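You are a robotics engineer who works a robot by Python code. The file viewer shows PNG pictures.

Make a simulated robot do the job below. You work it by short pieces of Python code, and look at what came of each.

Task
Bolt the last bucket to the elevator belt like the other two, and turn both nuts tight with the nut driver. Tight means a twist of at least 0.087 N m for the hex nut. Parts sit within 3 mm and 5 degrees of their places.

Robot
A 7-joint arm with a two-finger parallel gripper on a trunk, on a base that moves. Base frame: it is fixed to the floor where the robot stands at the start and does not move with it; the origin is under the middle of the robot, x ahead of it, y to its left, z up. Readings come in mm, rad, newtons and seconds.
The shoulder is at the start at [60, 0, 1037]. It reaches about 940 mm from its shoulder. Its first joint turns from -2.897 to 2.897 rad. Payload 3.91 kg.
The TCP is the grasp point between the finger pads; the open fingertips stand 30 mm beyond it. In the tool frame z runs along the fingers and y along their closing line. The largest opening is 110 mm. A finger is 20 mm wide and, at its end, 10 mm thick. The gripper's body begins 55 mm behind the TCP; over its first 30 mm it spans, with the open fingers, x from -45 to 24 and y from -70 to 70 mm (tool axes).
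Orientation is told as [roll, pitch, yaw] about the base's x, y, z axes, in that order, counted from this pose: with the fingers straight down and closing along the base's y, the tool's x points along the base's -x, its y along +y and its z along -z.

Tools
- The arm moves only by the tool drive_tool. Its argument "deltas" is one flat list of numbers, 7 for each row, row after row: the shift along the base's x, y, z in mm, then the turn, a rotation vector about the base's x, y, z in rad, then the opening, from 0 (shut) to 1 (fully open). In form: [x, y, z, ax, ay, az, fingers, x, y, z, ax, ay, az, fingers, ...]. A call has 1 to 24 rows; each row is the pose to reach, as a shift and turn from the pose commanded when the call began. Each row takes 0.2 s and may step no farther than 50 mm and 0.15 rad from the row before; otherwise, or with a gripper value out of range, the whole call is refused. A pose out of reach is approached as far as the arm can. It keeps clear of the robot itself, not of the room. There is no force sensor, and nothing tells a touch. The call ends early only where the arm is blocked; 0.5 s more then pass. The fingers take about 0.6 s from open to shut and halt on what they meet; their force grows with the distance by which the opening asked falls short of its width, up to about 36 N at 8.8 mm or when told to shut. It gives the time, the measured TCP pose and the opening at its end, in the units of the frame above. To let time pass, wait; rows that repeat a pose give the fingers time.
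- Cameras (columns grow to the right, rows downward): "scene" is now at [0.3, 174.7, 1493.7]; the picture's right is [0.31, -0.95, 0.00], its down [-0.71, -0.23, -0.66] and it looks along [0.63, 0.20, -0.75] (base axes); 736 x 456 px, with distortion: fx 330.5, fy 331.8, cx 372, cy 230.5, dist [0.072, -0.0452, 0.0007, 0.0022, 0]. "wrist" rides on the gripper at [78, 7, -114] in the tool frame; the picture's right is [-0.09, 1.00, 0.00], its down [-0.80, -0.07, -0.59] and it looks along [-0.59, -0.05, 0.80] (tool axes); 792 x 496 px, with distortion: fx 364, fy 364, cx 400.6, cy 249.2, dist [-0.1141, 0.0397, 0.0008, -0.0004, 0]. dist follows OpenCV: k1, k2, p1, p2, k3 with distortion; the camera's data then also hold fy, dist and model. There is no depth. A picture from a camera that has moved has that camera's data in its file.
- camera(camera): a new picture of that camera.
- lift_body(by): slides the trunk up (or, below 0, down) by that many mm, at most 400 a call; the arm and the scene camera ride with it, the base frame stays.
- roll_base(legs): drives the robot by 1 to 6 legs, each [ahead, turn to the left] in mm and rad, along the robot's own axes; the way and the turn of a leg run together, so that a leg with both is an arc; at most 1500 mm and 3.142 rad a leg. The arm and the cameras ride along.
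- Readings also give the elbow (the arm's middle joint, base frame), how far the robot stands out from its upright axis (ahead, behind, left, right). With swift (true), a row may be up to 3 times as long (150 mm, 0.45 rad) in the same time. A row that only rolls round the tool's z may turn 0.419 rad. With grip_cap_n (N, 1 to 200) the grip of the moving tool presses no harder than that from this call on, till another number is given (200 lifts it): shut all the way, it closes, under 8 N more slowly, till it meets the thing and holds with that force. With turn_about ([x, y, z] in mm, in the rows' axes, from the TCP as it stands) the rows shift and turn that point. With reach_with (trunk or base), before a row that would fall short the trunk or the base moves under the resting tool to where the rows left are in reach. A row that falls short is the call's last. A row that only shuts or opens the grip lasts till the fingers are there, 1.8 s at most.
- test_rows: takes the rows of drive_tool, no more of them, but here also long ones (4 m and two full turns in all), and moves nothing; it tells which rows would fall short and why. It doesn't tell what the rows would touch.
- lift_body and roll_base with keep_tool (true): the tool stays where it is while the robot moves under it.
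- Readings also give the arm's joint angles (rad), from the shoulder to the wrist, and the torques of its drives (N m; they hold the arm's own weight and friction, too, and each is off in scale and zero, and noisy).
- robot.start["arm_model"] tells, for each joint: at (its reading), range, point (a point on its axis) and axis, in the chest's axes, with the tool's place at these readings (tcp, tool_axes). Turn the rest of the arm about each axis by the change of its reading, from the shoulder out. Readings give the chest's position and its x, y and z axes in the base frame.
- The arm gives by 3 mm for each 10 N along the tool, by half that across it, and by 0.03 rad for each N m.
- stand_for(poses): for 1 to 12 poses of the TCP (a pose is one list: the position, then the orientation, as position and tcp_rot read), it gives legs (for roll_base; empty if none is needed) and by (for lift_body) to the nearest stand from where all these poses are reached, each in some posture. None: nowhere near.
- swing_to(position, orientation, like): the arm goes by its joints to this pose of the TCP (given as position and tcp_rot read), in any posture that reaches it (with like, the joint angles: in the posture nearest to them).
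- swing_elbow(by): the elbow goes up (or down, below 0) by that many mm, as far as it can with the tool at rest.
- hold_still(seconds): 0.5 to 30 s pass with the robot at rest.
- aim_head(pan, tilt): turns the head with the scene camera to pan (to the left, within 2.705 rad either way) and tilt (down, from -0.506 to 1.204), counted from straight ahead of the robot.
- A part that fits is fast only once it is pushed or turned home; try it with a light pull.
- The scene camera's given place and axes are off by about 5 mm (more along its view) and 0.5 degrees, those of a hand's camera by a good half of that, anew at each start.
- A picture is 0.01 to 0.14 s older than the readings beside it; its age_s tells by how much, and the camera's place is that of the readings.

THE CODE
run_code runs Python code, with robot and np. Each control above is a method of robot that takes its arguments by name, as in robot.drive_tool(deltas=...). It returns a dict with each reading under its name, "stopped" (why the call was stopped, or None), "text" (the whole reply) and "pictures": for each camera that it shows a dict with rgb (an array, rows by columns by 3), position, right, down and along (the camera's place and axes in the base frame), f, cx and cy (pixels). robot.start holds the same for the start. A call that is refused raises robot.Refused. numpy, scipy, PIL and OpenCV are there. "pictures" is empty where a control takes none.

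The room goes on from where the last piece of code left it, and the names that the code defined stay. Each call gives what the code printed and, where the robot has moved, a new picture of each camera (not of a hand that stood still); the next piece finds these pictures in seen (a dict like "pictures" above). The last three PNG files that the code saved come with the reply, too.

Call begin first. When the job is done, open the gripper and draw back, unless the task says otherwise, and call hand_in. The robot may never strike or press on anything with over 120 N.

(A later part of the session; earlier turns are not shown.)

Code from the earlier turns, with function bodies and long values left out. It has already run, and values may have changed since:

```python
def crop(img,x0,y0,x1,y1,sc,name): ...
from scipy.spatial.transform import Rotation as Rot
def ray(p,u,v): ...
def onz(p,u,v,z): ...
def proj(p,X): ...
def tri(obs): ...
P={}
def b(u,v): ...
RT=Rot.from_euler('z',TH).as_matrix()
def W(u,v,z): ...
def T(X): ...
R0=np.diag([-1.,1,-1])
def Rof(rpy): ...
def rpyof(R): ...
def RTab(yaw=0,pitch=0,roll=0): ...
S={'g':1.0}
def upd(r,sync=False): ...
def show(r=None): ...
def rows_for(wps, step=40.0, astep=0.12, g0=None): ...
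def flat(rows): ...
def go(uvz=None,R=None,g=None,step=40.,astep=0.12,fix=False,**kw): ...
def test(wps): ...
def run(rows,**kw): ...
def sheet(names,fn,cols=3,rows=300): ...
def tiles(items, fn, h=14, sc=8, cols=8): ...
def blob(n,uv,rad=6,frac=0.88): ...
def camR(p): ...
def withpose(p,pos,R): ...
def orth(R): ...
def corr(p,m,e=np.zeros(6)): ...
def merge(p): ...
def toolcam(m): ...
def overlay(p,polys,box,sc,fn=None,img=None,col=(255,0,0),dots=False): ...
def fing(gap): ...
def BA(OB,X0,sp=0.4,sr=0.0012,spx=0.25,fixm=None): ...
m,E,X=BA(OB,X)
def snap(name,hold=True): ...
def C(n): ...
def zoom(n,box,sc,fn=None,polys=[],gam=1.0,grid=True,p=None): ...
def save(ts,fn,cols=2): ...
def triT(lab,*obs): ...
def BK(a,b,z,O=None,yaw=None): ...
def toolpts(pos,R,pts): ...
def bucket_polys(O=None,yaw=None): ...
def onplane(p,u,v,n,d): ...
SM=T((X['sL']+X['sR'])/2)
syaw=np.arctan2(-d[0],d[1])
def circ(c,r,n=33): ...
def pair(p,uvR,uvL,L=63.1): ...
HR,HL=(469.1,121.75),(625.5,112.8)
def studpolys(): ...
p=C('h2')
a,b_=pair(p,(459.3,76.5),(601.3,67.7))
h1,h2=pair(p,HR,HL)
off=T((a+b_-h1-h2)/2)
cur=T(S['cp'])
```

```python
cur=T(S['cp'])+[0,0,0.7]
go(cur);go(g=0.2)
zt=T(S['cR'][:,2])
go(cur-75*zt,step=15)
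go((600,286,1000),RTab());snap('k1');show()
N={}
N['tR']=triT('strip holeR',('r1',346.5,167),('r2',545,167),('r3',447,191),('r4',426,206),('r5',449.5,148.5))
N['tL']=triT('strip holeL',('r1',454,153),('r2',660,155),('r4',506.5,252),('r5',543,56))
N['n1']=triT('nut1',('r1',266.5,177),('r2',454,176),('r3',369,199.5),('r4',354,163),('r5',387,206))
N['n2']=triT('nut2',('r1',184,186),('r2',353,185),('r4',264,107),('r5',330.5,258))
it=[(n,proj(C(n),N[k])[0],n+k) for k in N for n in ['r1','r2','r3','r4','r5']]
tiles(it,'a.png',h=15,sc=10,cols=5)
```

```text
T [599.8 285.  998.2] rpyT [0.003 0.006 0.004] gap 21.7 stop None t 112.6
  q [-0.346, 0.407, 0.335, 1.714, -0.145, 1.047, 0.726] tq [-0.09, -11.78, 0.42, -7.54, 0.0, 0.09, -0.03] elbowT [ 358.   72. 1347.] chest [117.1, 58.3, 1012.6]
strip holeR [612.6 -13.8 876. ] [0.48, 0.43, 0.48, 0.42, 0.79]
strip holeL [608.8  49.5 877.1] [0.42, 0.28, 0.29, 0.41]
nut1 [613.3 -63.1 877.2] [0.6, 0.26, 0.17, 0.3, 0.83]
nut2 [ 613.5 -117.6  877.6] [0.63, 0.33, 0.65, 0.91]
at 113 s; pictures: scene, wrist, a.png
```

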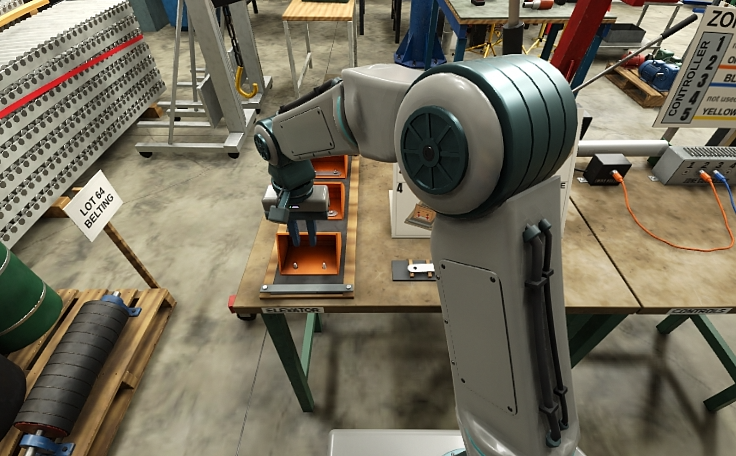

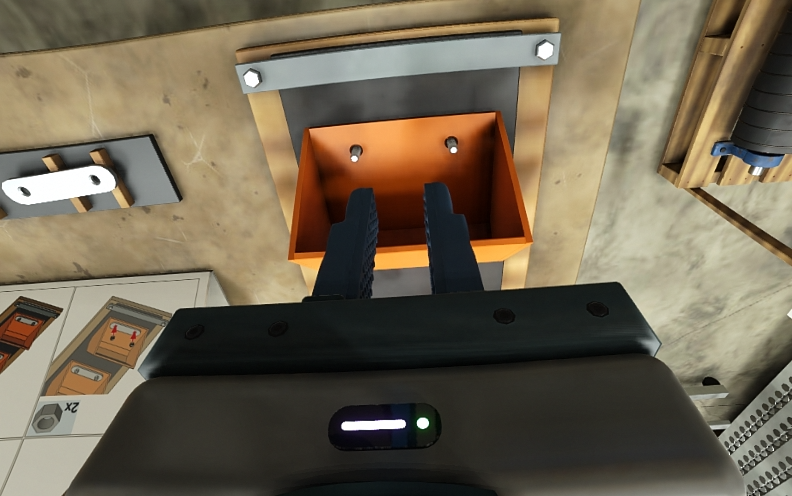

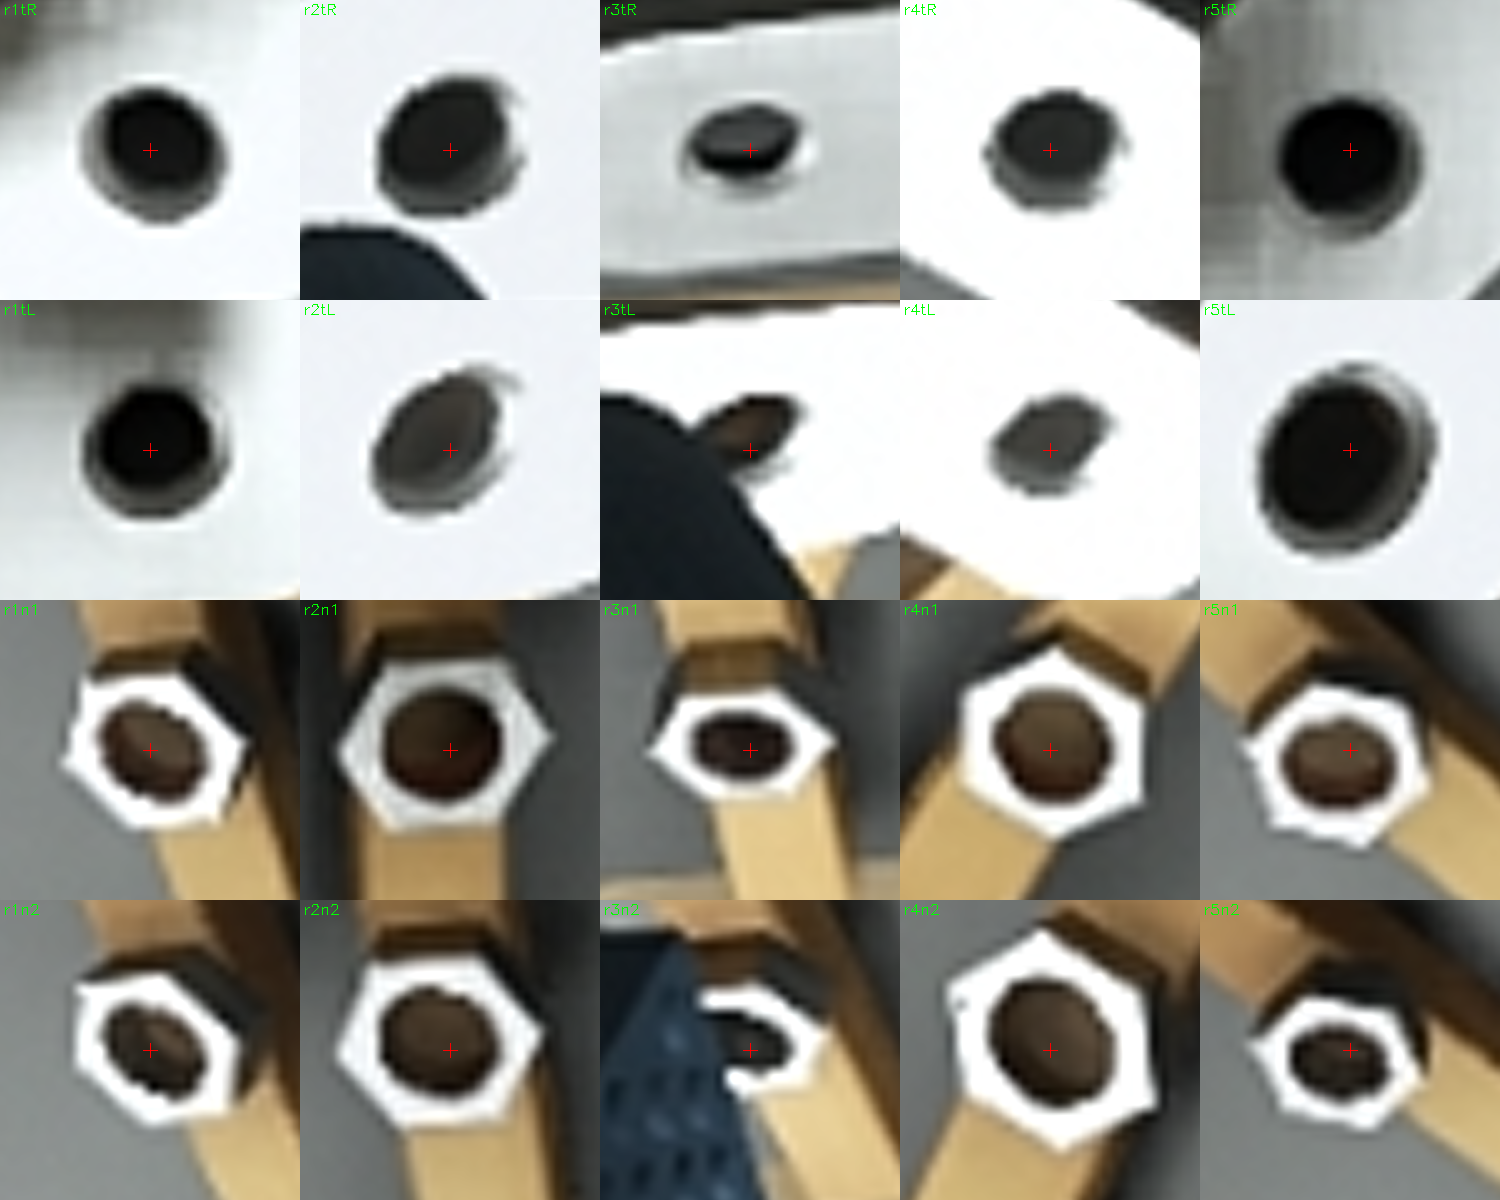

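```python
p=C('r1')
for n,uv,z in [('blk1',(391,123),872.5),('blk1',(404,122),872.5),('blk1',(397,195),872.5),('blk1',(409,194),872.5),('blk2',(461,116),872.5),('blk2',(473,115),872.5),('endR',(319,169),876.5),('endL',(483,150),876.5),('near',(400,142),876.5),('far',(402,176),876.5)]:
    print(n,T(onz(p,*uv,z)))
def RS(yaw,lean,spin): return RT@Rot.from_euler('z',yaw).as_matrix()@Rot.from_euler('y',-lean).as_matrix()@Rot.from_euler('z',spin).as_matrix()@R0
d=T(N['tL']-N['tR']);tyaw=np.arctan2(-d[0],d[1]);TM=T(N['tL']+N['tR'])/2;print(tyaw,TM)
Rs=RS(tyaw,0.15,-np.pi/2);zt=T(Rs[:,2])
sg=TM+Rot.from_euler('z',tyaw).apply([0,-19,0]);sg[2]=876.5-5.0   # fingertip centre
go((590,150,1010),RS(0,0.15,-0.8),g=0.36)
go(sg-30*zt-60*zt,Rs);go(sg-30*zt-25*zt,Rs,fix=True);snap('t1');show()
zoom('t1',(320,20,480,300),4,'a.png',polys=[circ(N['tR'],4.3),circ(N['tL'],4.3)])
```

```text
blk1 [590.053  15.32  872.5  ]
blk1 [590.136  22.632 872.5  ]
blk1 [635.607  14.425 872.5  ]
blk1 [635.572  21.988 872.5  ]
blk2 [589.351  54.562 872.5  ]
blk2 [589.285  61.266 872.5  ]
endR [612.003 -29.751 876.5  ]
endL [608.731  66.685 876.5  ]
near [600.127  19.487 876.5  ]
far [621.129  18.808 876.5  ]
0.059363251452212926 [610.67   17.831 876.515]
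T [603.8  -2.  925.7] rpyT [ 0.147 -0.003 -1.511] gap 39.7 stop None t 117.7
  q [-0.063, 0.246, -0.077, 2.197, 0.049, 0.552, 1.461] tq [0.19, -8.76, -0.69, -6.54, 0.03, -0.03, -0.06] elbowT [ 320.    6. 1370.] chest [117.2, 58.2, 1012.6]
at 118 s; pictures: scene, wrist, a.png
```

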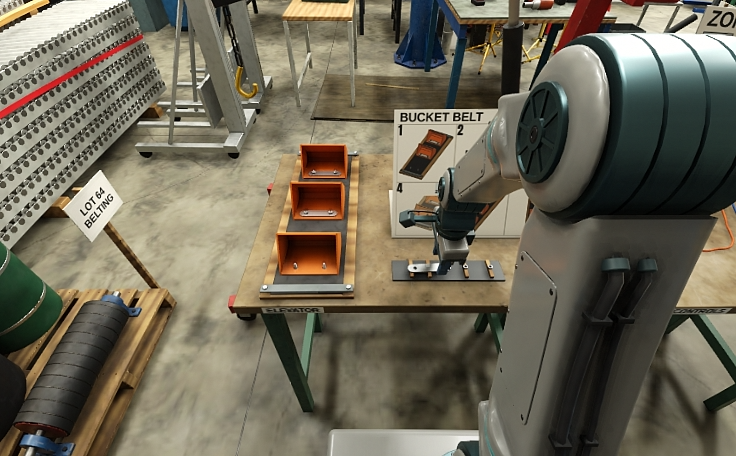

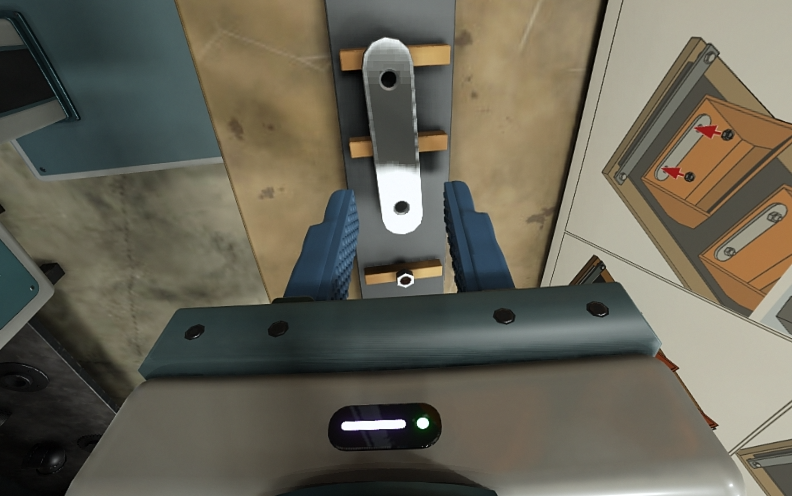

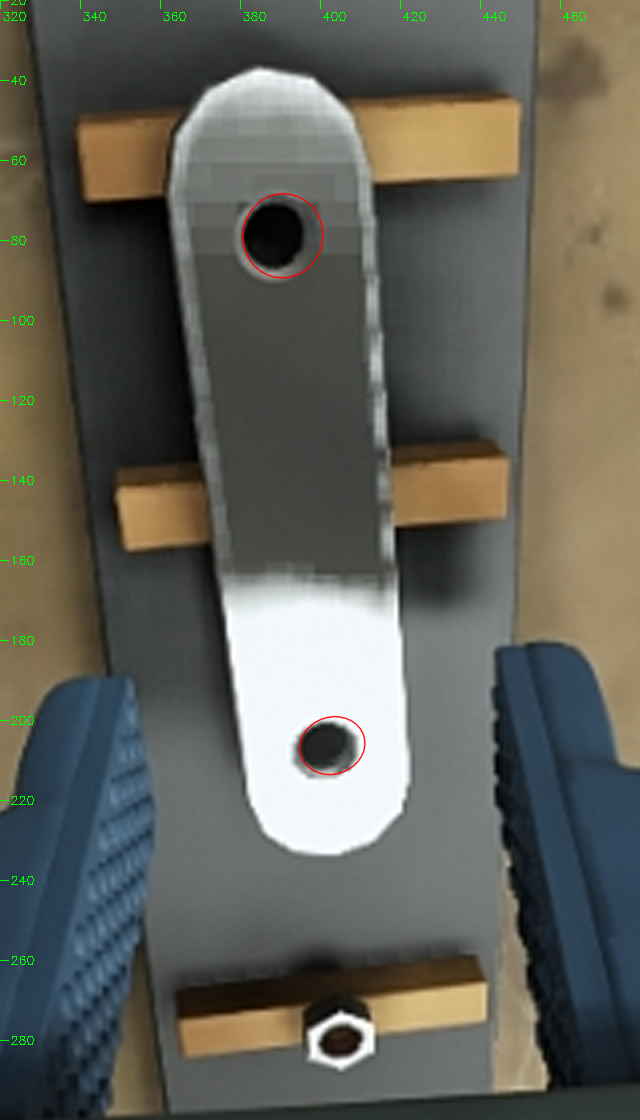

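```python
sg=sg+[-0.6,0,0]
go(sg-30*zt,g=0.3,step=8);snap('t2');show()
go(g=0.0,grip_cap_n=20);snap('t3');show()
go(sg-30*zt+[0,0,25],step=6);snap('t4');show()
save([zoom(n,(330,40,470,270),4) for n in ('t2','t3','t4')],'a.png',3)
```

```text
T [605.5  -0.6 899.5] rpyT [ 0.147 -0.003 -1.511] gap 32.7 stop None t 119.5
  q [-0.059, 0.302, -0.072, 2.211, 0.059, 0.482, 1.452] tq [0.1, -9.5, -0.83, -5.8, 0.02, -0.02, -0.06] elbowT [ 339.    6. 1362.] chest [117.2, 58.2, 1012.6]
T [607.    0.5 900.6] rpyT [ 0.146 -0.003 -1.511] gap 21.6 stop None t 120.9
  q [-0.061, 0.302, -0.073, 2.21, 0.059, 0.483, 1.452] tq [-0.2, -9.07, -0.73, -5.93, 0.02, -0.02, -0.02] elbowT [ 338.    9. 1364.] chest [117.2, 58.2, 1012.6]
T [606.1  -0.3 925.4] rpyT [ 0.146 -0.003 -1.511] gap 21.6 stop None t 122.8
  q [-0.068, 0.25, -0.082, 2.19, 0.051, 0.555, 1.461] tq [0.38, -9.09, -0.98, -6.72, 0.01, -0.04, -0.03] elbowT [ 323.    6. 1369.] chest [117.2, 58.2, 1012.6]
at 123 s; pictures: scene, wrist, a.png
```

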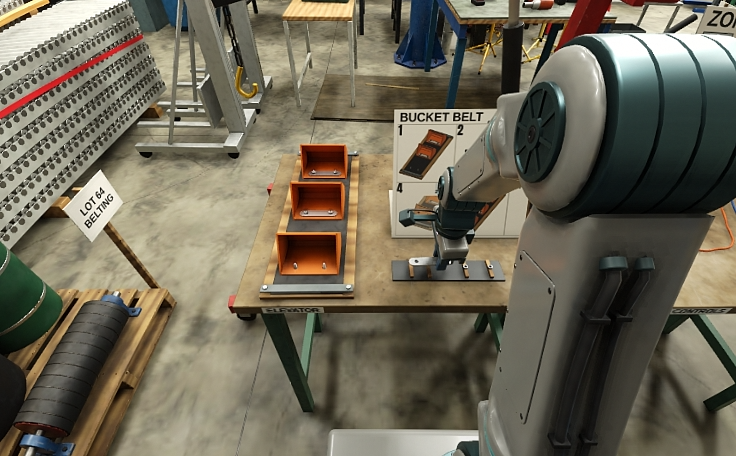

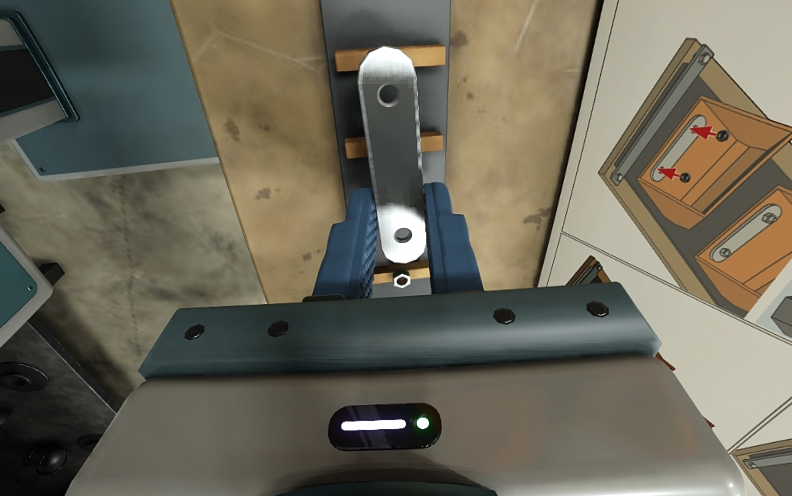

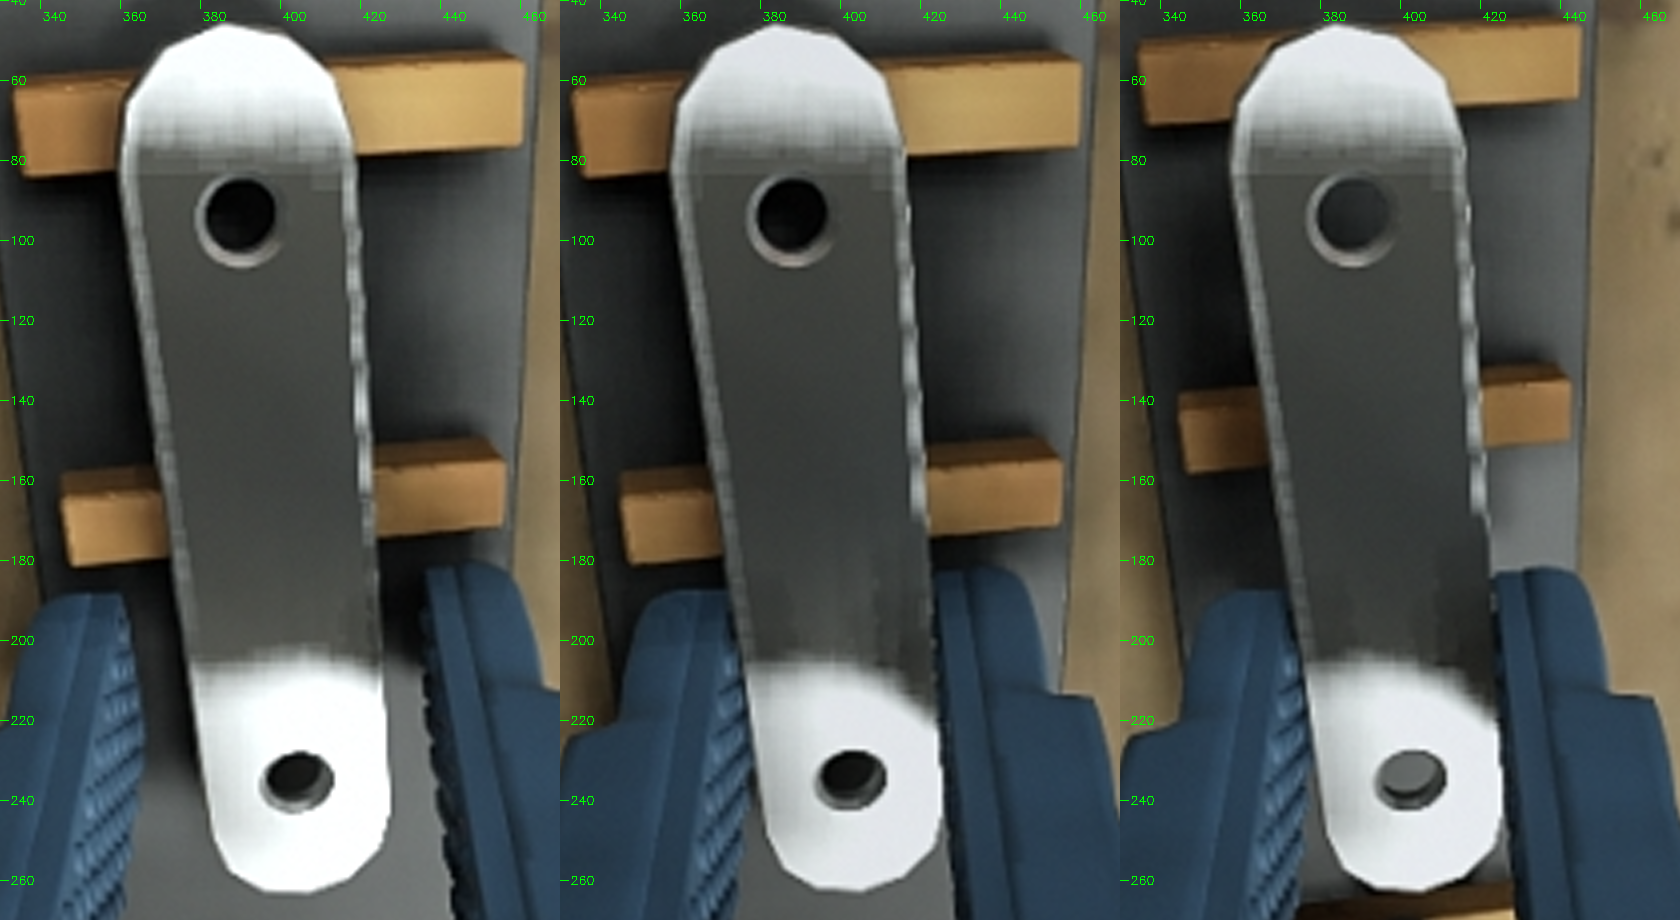

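```python
TRp,TLp=(402.75,235.0),(388.0,94.75)
a,b_=pair(C('t3'),TRp,TLp);print(T(a),T(b_))
a,b_=pair(C('t4'),TRp,TLp);print(T(a),T(b_))
hm=P['t4']['tR'].T@((a+b_)/2-P['t4']['tp']);print('mid in tool',hm)
Rs2=RS(syaw,0.15,-np.pi/2)
def tcp_for(pt_T,R,ptool): return np.array(pt_T)-T(R@ptool)
go(T(S['cp'])+[-15,0,85],step=25)
go(tcp_for(SM+[-30,0,100],Rs2,hm),Rs2,step=30)
go(tcp_for(SM+[-20,0,18],Rs2,hm),step=15);snap('t5');show()
zoom('t5',(250,20,520,300),4,'a.png',polys=[circ(X['sR'],2.0),circ(X['sL'],2.0),circ(X['hR'],5),circ(X['hL'],5)])
```

```text
[611.214 -12.218 877.142] [607.462  50.771 877.142]
[610.458 -13.84  901.185] [606.693  49.148 901.185]
mid in tool [18.703  0.208 23.693]
T [582.5 268.5 935.2] rpyT [ 0.146  0.001 -1.569] gap 21.6 stop None t 128.6
  q [-0.501, 0.372, 0.166, 1.97, -0.23, 0.698, 2.389] tq [0.43, -11.27, -0.08, -7.56, -0.07, 0.0, -0.06] elbowT [ 339.   89. 1354.] chest [117.5, 58.5, 1012.9]
at 129 s; pictures: scene, wrist, a.png
```

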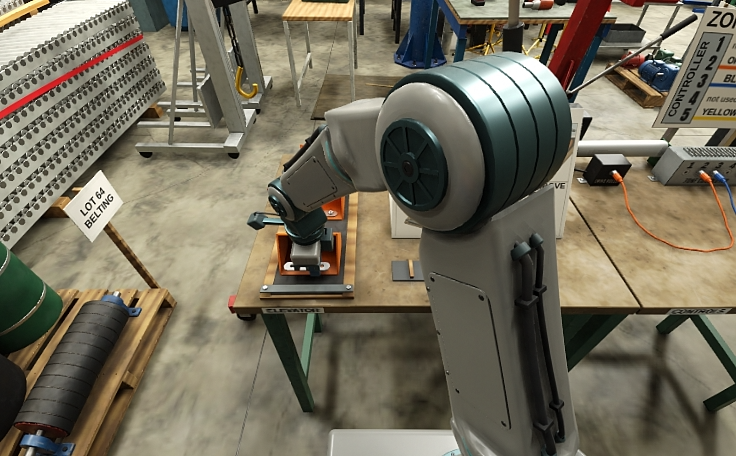

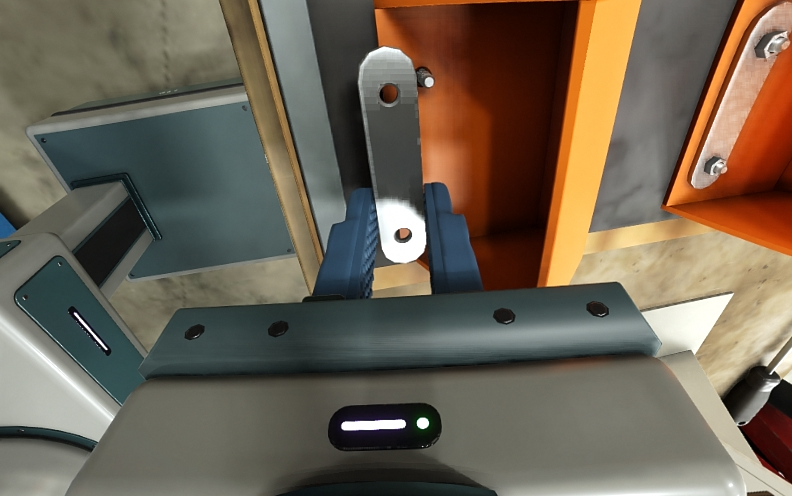

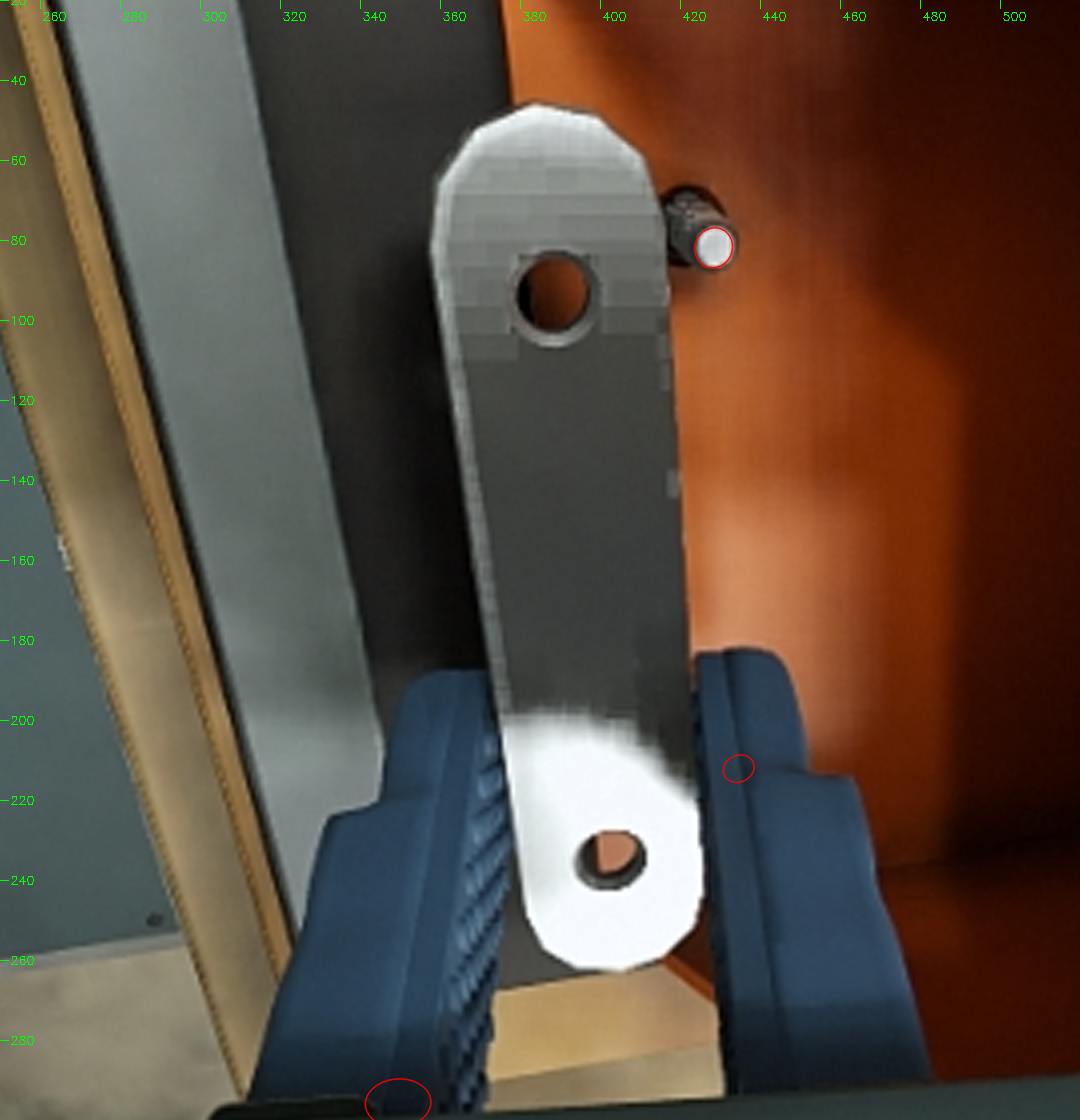

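```python
p=C('t5');a,b_=pair(p,TRp,TLp);print(T(a),T(b_),T(X['sR']-a),T(X['sL']-b_))
off=T(X['sR']-a+X['sL']-b_)/2
cur=T(S['cp'])
go(cur+[off[0],off[1],0],step=8)
go(cur+off+[0,0,6],step=4);snap('t6');show()
p=C('t6');a,b_=pair(p,TRp,TLp);print(T(X['sR']-a),T(X['sL']-b_))
pl=[circ(X['sR'],2.0),circ(X['sL'],2.0)]
save([zoom('t6',bx,14,polys=pl) for bx in [(368,74,408,114),(382,212,422,252)]],'a.png')
```

```text
[586.606 255.646 911.759] [586.528 318.746 911.759] [ 18.905  -0.62  -17.038] [ 18.807  -0.643 -17.062]
T [600.9 267.3 923.7] rpyT [ 0.146  0.001 -1.569] gap 21.6 stop None t 130.9
  q [-0.49, 0.421, 0.154, 1.93, -0.234, 0.688, 2.368] tq [0.13, -11.82, -0.05, -7.32, -0.06, 0.02, -0.02] elbowT [ 352.   94. 1346.] chest [117.5, 58.5, 1012.9]
[ 1.643  0.228 -5.824] [ 1.612  0.205 -5.848]
at 131 s; pictures: scene, wrist, a.png
```

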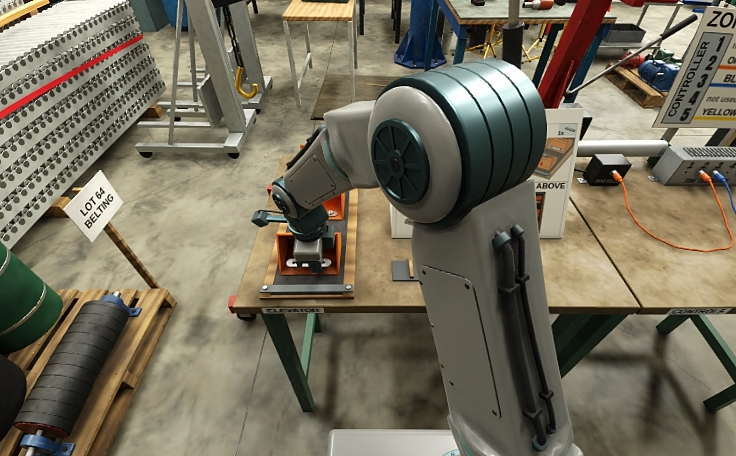

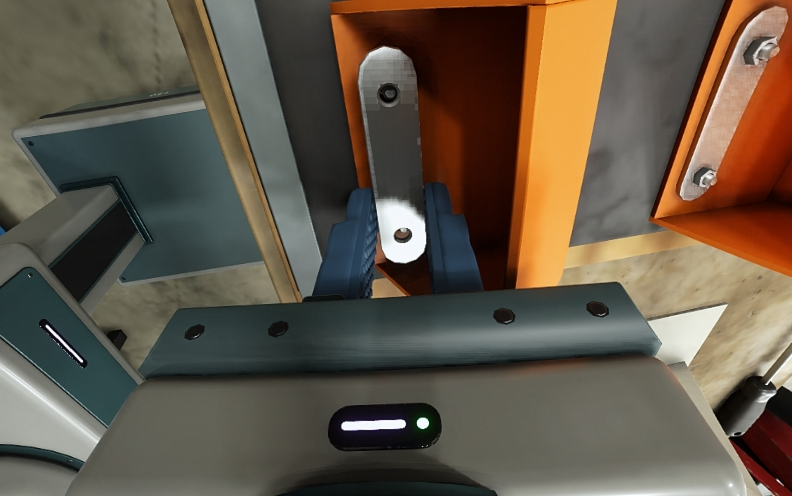

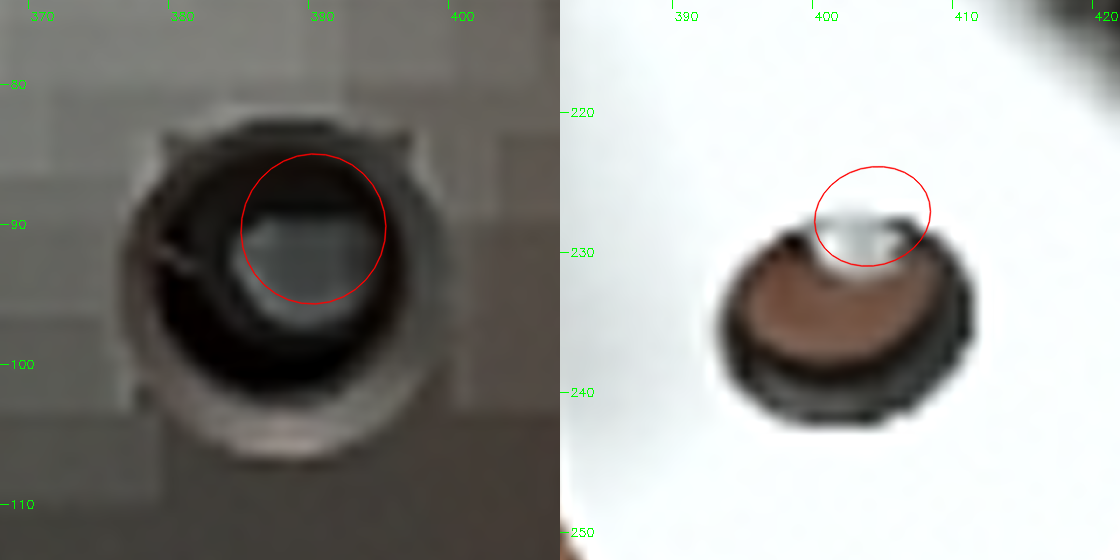

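```python
sl=onz(p,389.8,92.1,X['sL'][2]);off=T(sl-b_);print(off)
cur=T(S['cp'])+[off[0],off[1],0]
go(cur+[0,0,-1]);snap('t7');show()
go(cur+[0,0,-6],step=1.5);snap('t8');show()
save([zoom(n,bx,12) for n in ('t7','t8') for bx in [(368,74,408,114),(382,212,422,252)]],'a.png')
```

```text
[ 1.329 -0.416 -5.848]
T [601.6 267.  923.6] rpyT [ 0.146  0.001 -1.569] gap 21.6 stop None t 132.0
  q [-0.487, 0.422, 0.154, 1.929, -0.234, 0.688, 2.365] tq [0.01, -11.43, -0.14, -7.1, -0.09, -0.06, -0.06] elbowT [ 354.   93. 1344.] chest [117.6, 58.5, 1012.9]
T [602.  266.6 919.5] rpyT [ 0.146  0.001 -1.569] gap 21.6 stop None t 133.6
  q [-0.489, 0.431, 0.15, 1.934, -0.236, 0.674, 2.367] tq [0.04, -12.04, 0.01, -7.4, -0.07, -0.04, -0.03] elbowT [ 360.   94. 1342.] chest [117.5, 58.5, 1012.9]
at 134 s; pictures: scene, wrist, a.png
```

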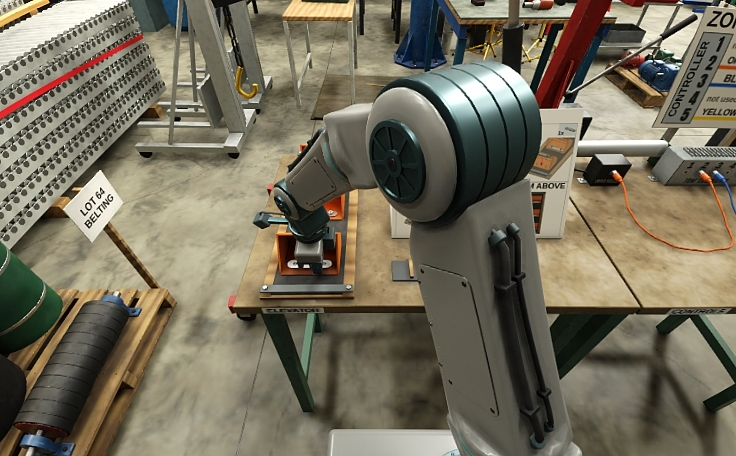

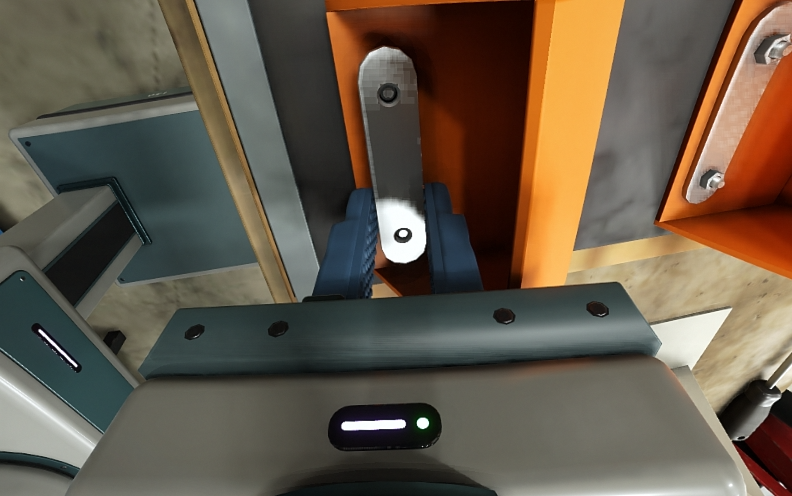

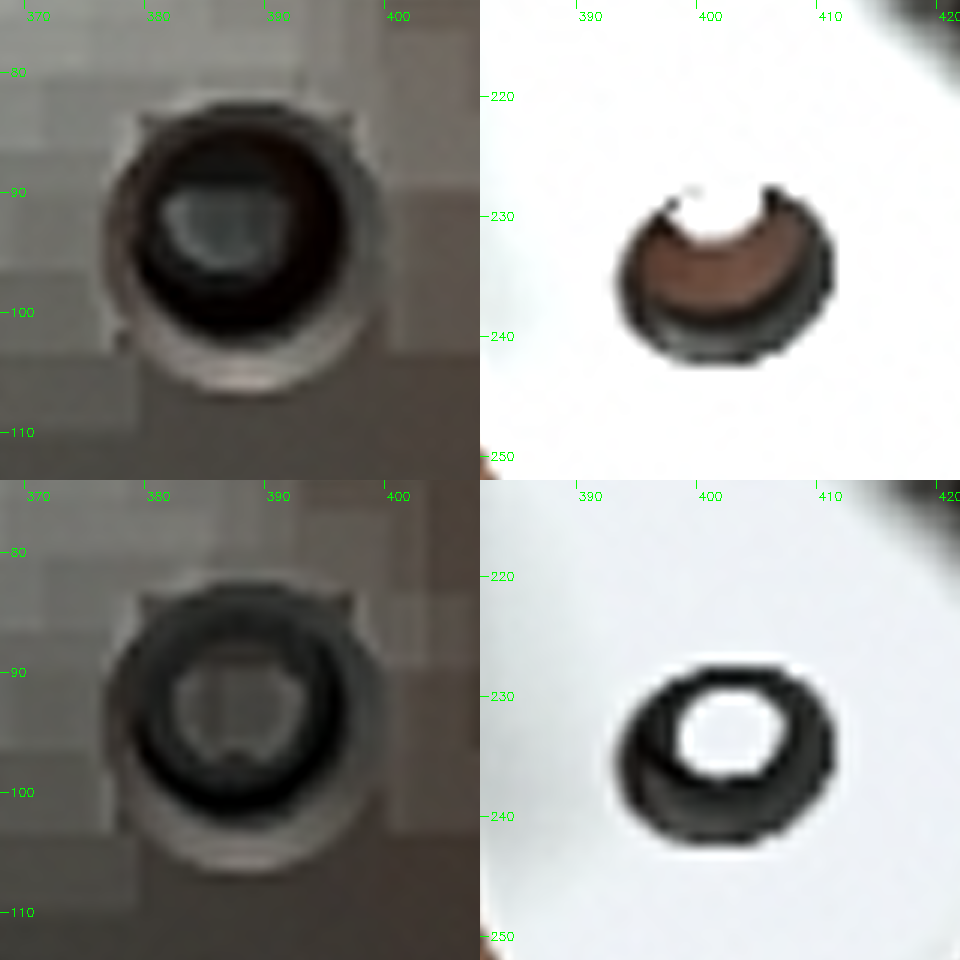

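```python
cur=T(S['cp'])
go(cur+[0,0,-3.8],step=1.3);snap('t9');show()
go(g=27/110);snap('t10');show()
zt=T(S['cR'][:,2])
go(T(S['cp'])-90*zt,step=12)
go((590,286,1000),RTab(),g=0.6);go((590,286,950),RTab(pitch=-0.3));snap('k2');show()
save([zoom(n,(330,30,470,270),4) for n in ('t9','t10')],'a.png');zoom('k2',(280,80,520,240),6,'b.png')
```

```text
T [601.  268.2 914.5] rpyT [ 0.146  0.003 -1.568] gap 21.6 stop None t 135.0
  q [-0.492, 0.438, 0.147, 1.936, -0.239, 0.665, 2.37] tq [-0.19, -11.09, -0.18, -7.44, -0.07, 0.01, -0.02] elbowT [ 361.   95. 1342.] chest [117.5, 58.5, 1012.9]
T [600.7 268.2 914.6] rpyT [ 0.149  0.001 -1.567] gap 26.6 stop None t 136.6
  q [-0.494, 0.438, 0.147, 1.936, -0.239, 0.665, 2.372] tq [0.01, -11.7, -0.18, -6.44, -0.09, 0.0, -0.06] elbowT [ 361.   95. 1342.] chest [117.5, 58.5, 1012.9]
T [590.3 287.6 949.4] rpyT [-0.002 -0.302  0.002] gap 65.5 stop None t 143.4
  q [-0.4, 0.361, 0.363, 1.983, -0.548, 0.66, 1.136] tq [0.12, -10.38, 0.52, -7.29, -0.14, -0.01, -0.03] elbowT [ 343.   77. 1357.] chest [117.5, 58.5, 1012.5]
at 143 s; pictures: scene, wrist, a.png, b.png
```

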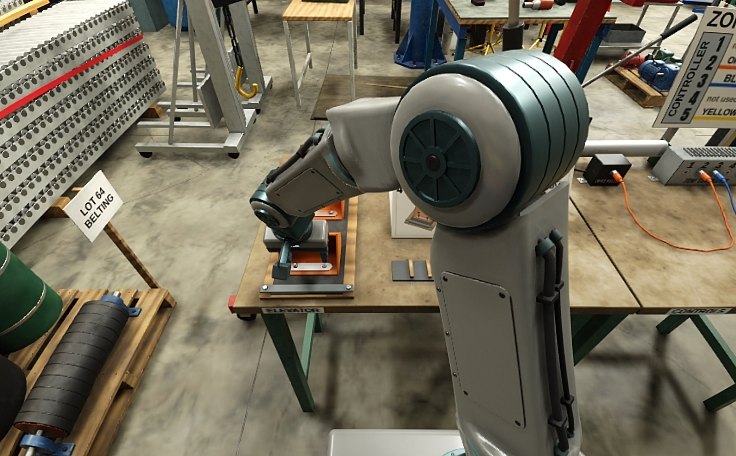

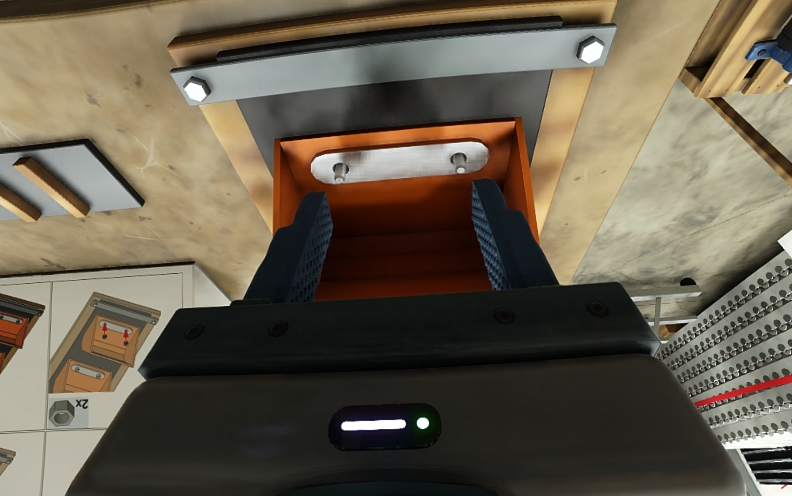

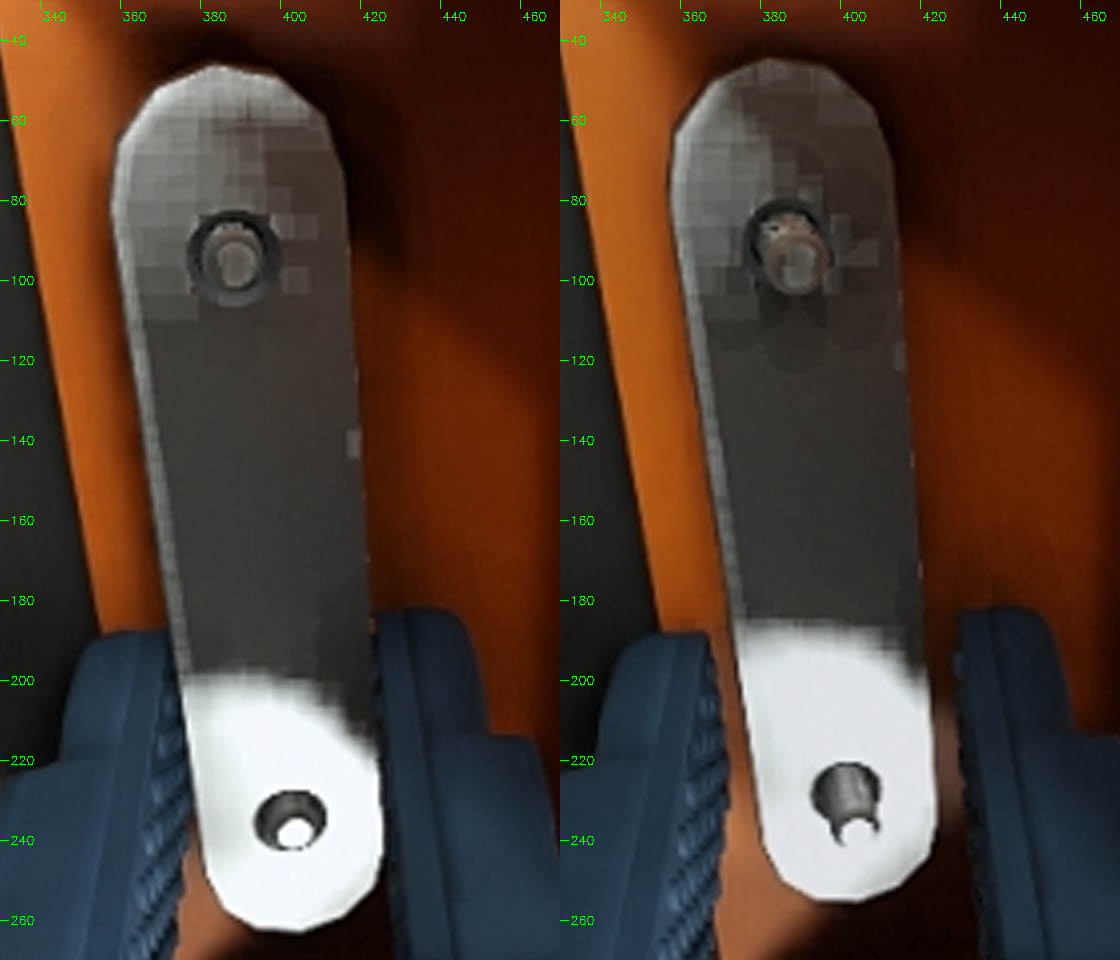

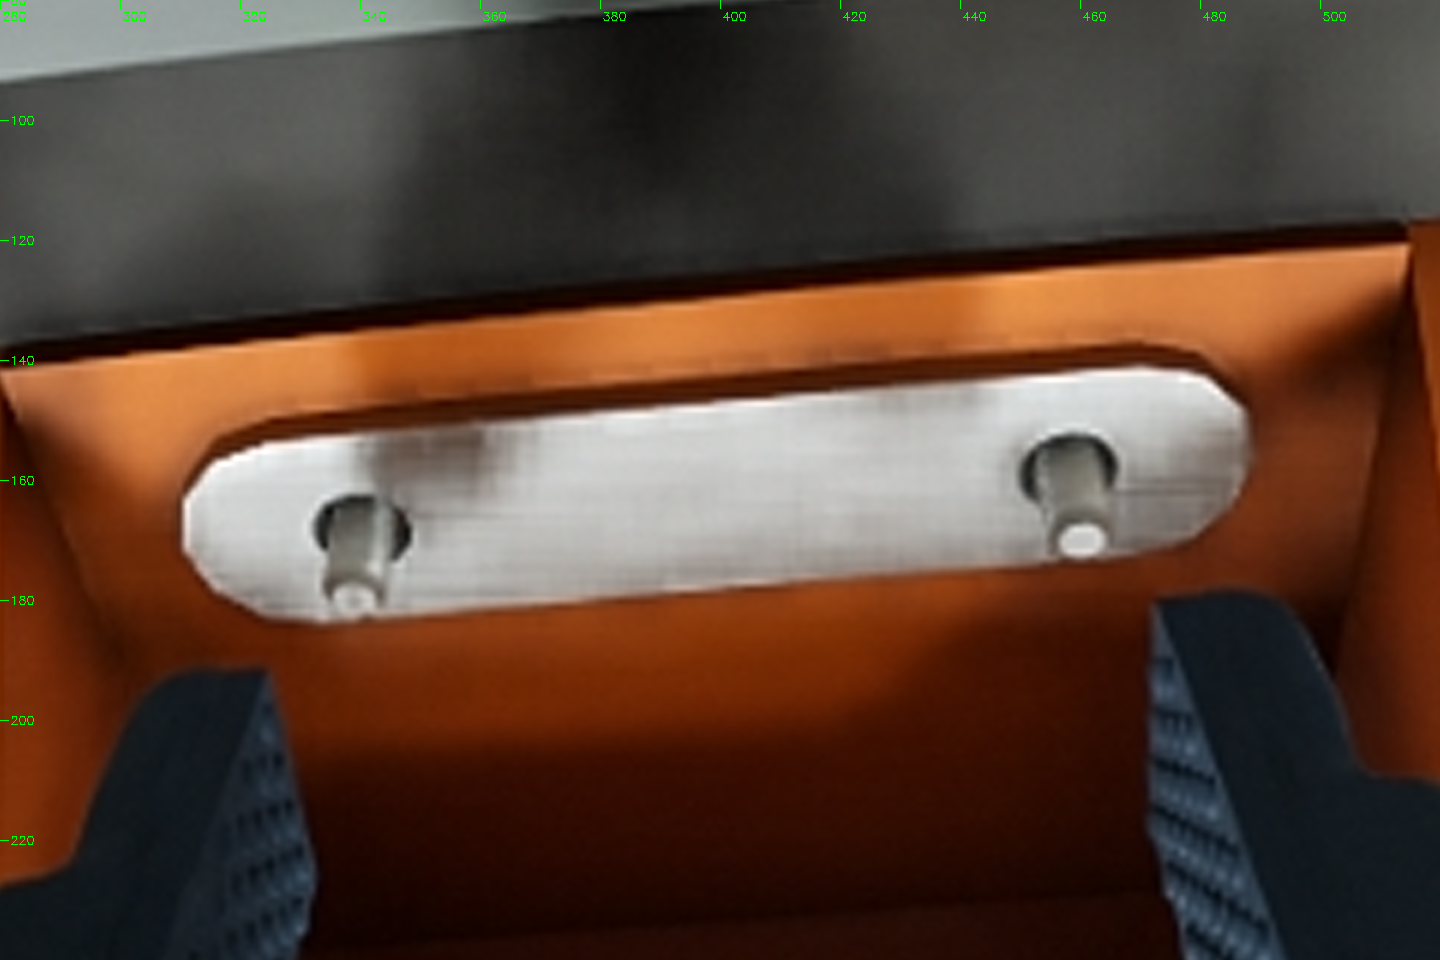

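```python
def lippl(a,z): return np.array([W(SM[0]+a,SM[1]+b,z) for b in np.linspace(-60,60,13)])
pl=[lippl(22.7,961.2),lippl(25.5,964.2),circ(X['sR'],2),circ(X['sL'],2)]
save([zoom('t5',(400,40,620,160),4,polys=pl),zoom('t8',(370,40,590,160),4,polys=pl),zoom('k1',(280,130,400,280),5,polys=pl),zoom('k1',(430,130,550,280),5,polys=pl)],'a.png')
```

```text
at 143 s; pictures: a.png
```

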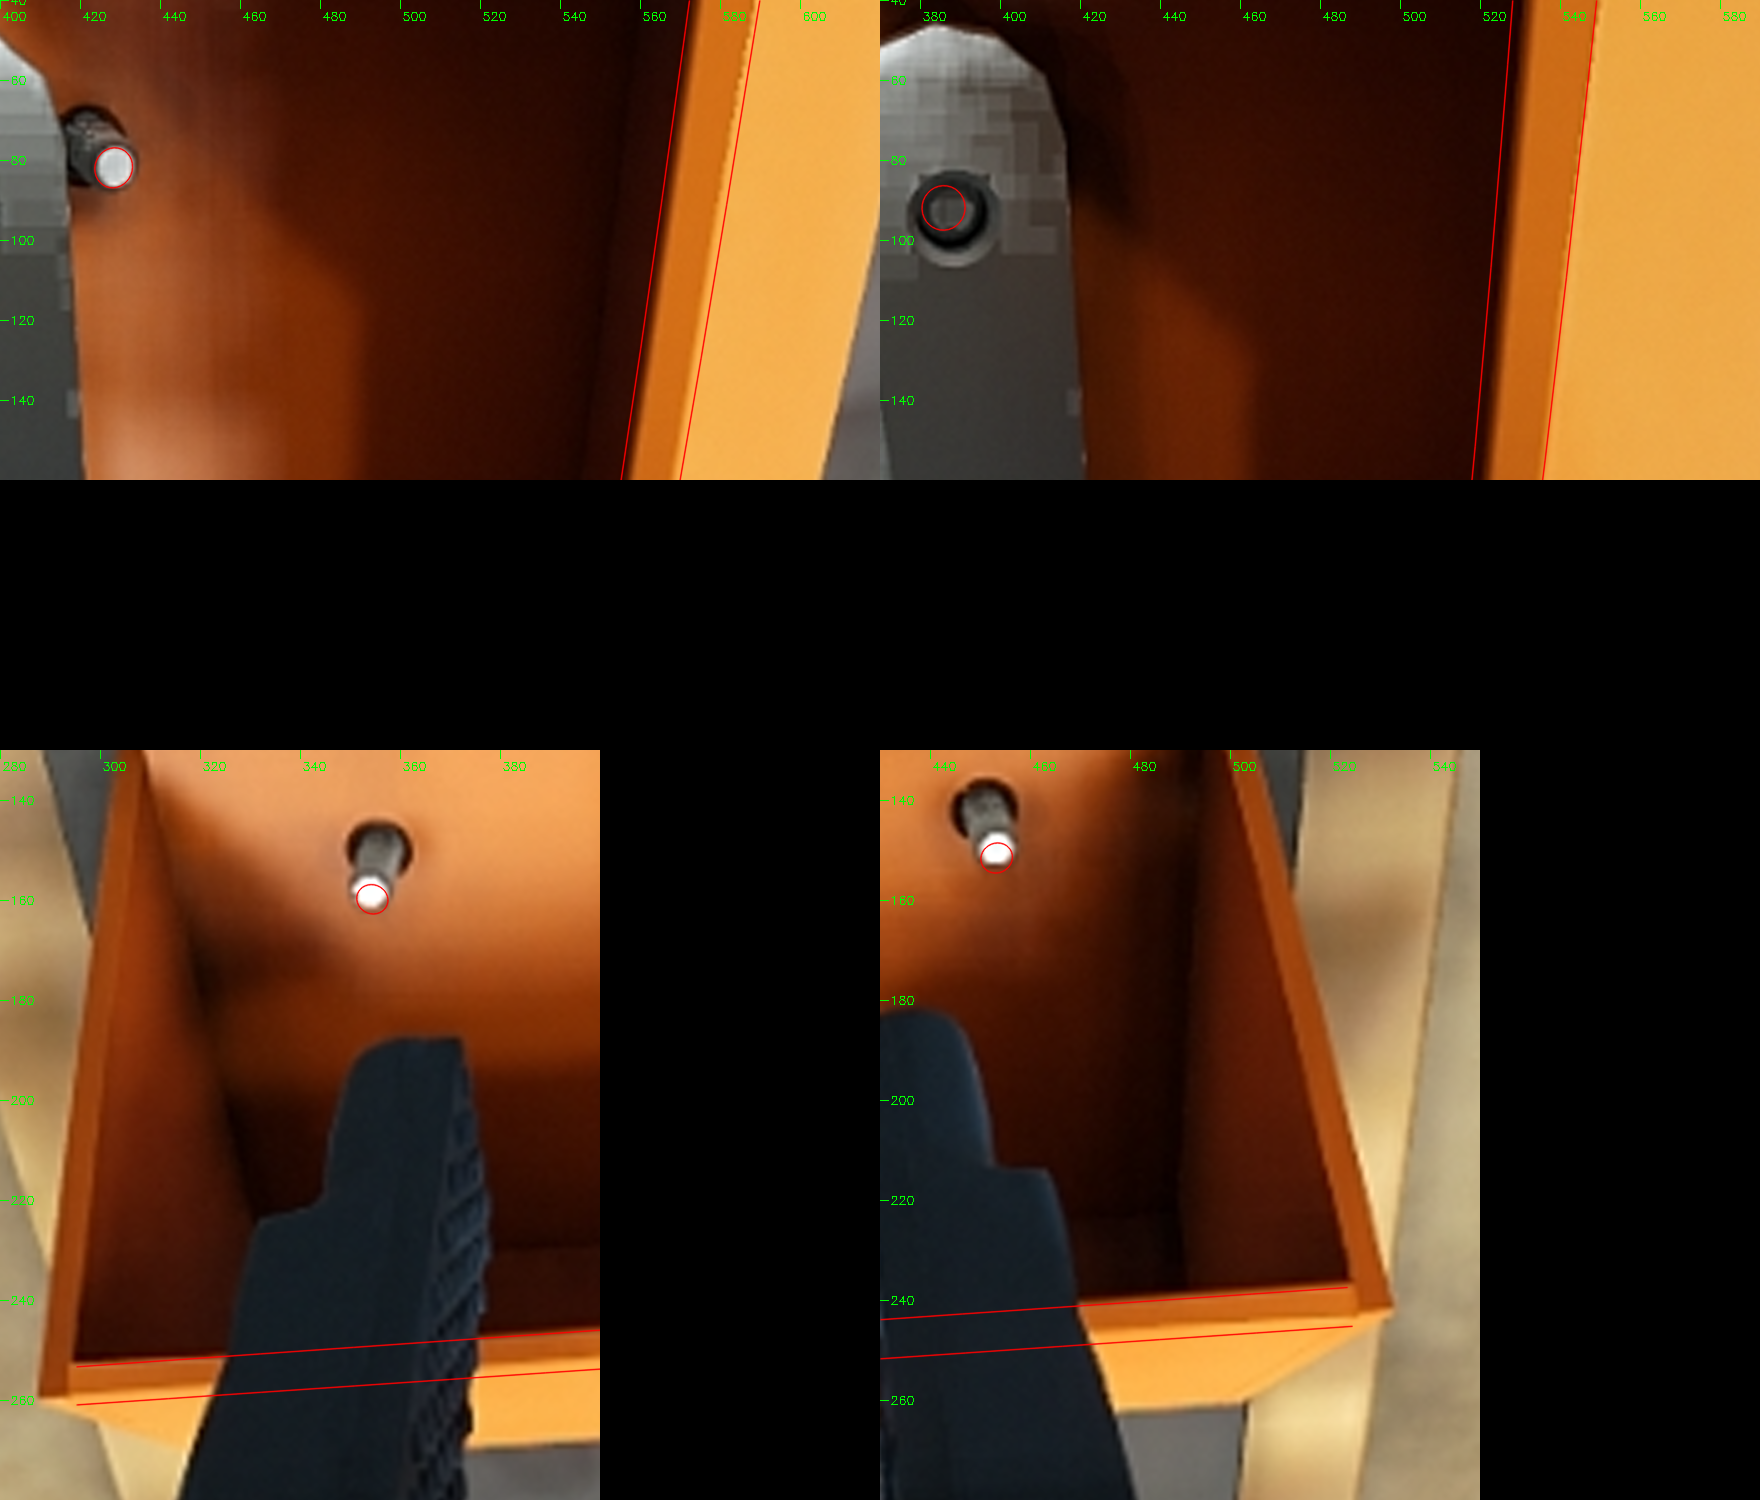

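```python
def hexa(c,af,ang,dz=0):
    R_=af/np.sqrt(3);return np.array([np.array(c)+[0,0,dz]+RT@[R_*np.cos(ang+k*np.pi/3),R_*np.sin(ang+k*np.pi/3),0] for k in range(7)])
n1=T(N['n1']);n2=T(N['n2'])
Rn=RTab(yaw=np.pi/6)
go((575,286,1010),RTab(),g=0.2)
go((600,n1[1],990),Rn)
go([n1[0],n1[1],920],Rn,step=20);go(fix=True);snap('n1a');show()
zoom('n1a',(370,165,430,225),14,'a.png',polys=[hexa(N['n1'],10,np.pi/2),circ(N['n1'],3)])
```

```text
T [612.5 -63.2 920. ] rpyT [ 0.001 -0.001  0.525] gap 22.4 stop None t 149.8
  q [0.438, 0.358, 0.339, 2.063, -0.168, 0.747, -0.52] tq [0.07, -9.94, 0.31, -6.37, -0.01, 0.09, -0.02] elbowT [ 344.  -59. 1353.] chest [117.6, 58.4, 1012.6]
at 150 s; pictures: scene, wrist, a.png
```

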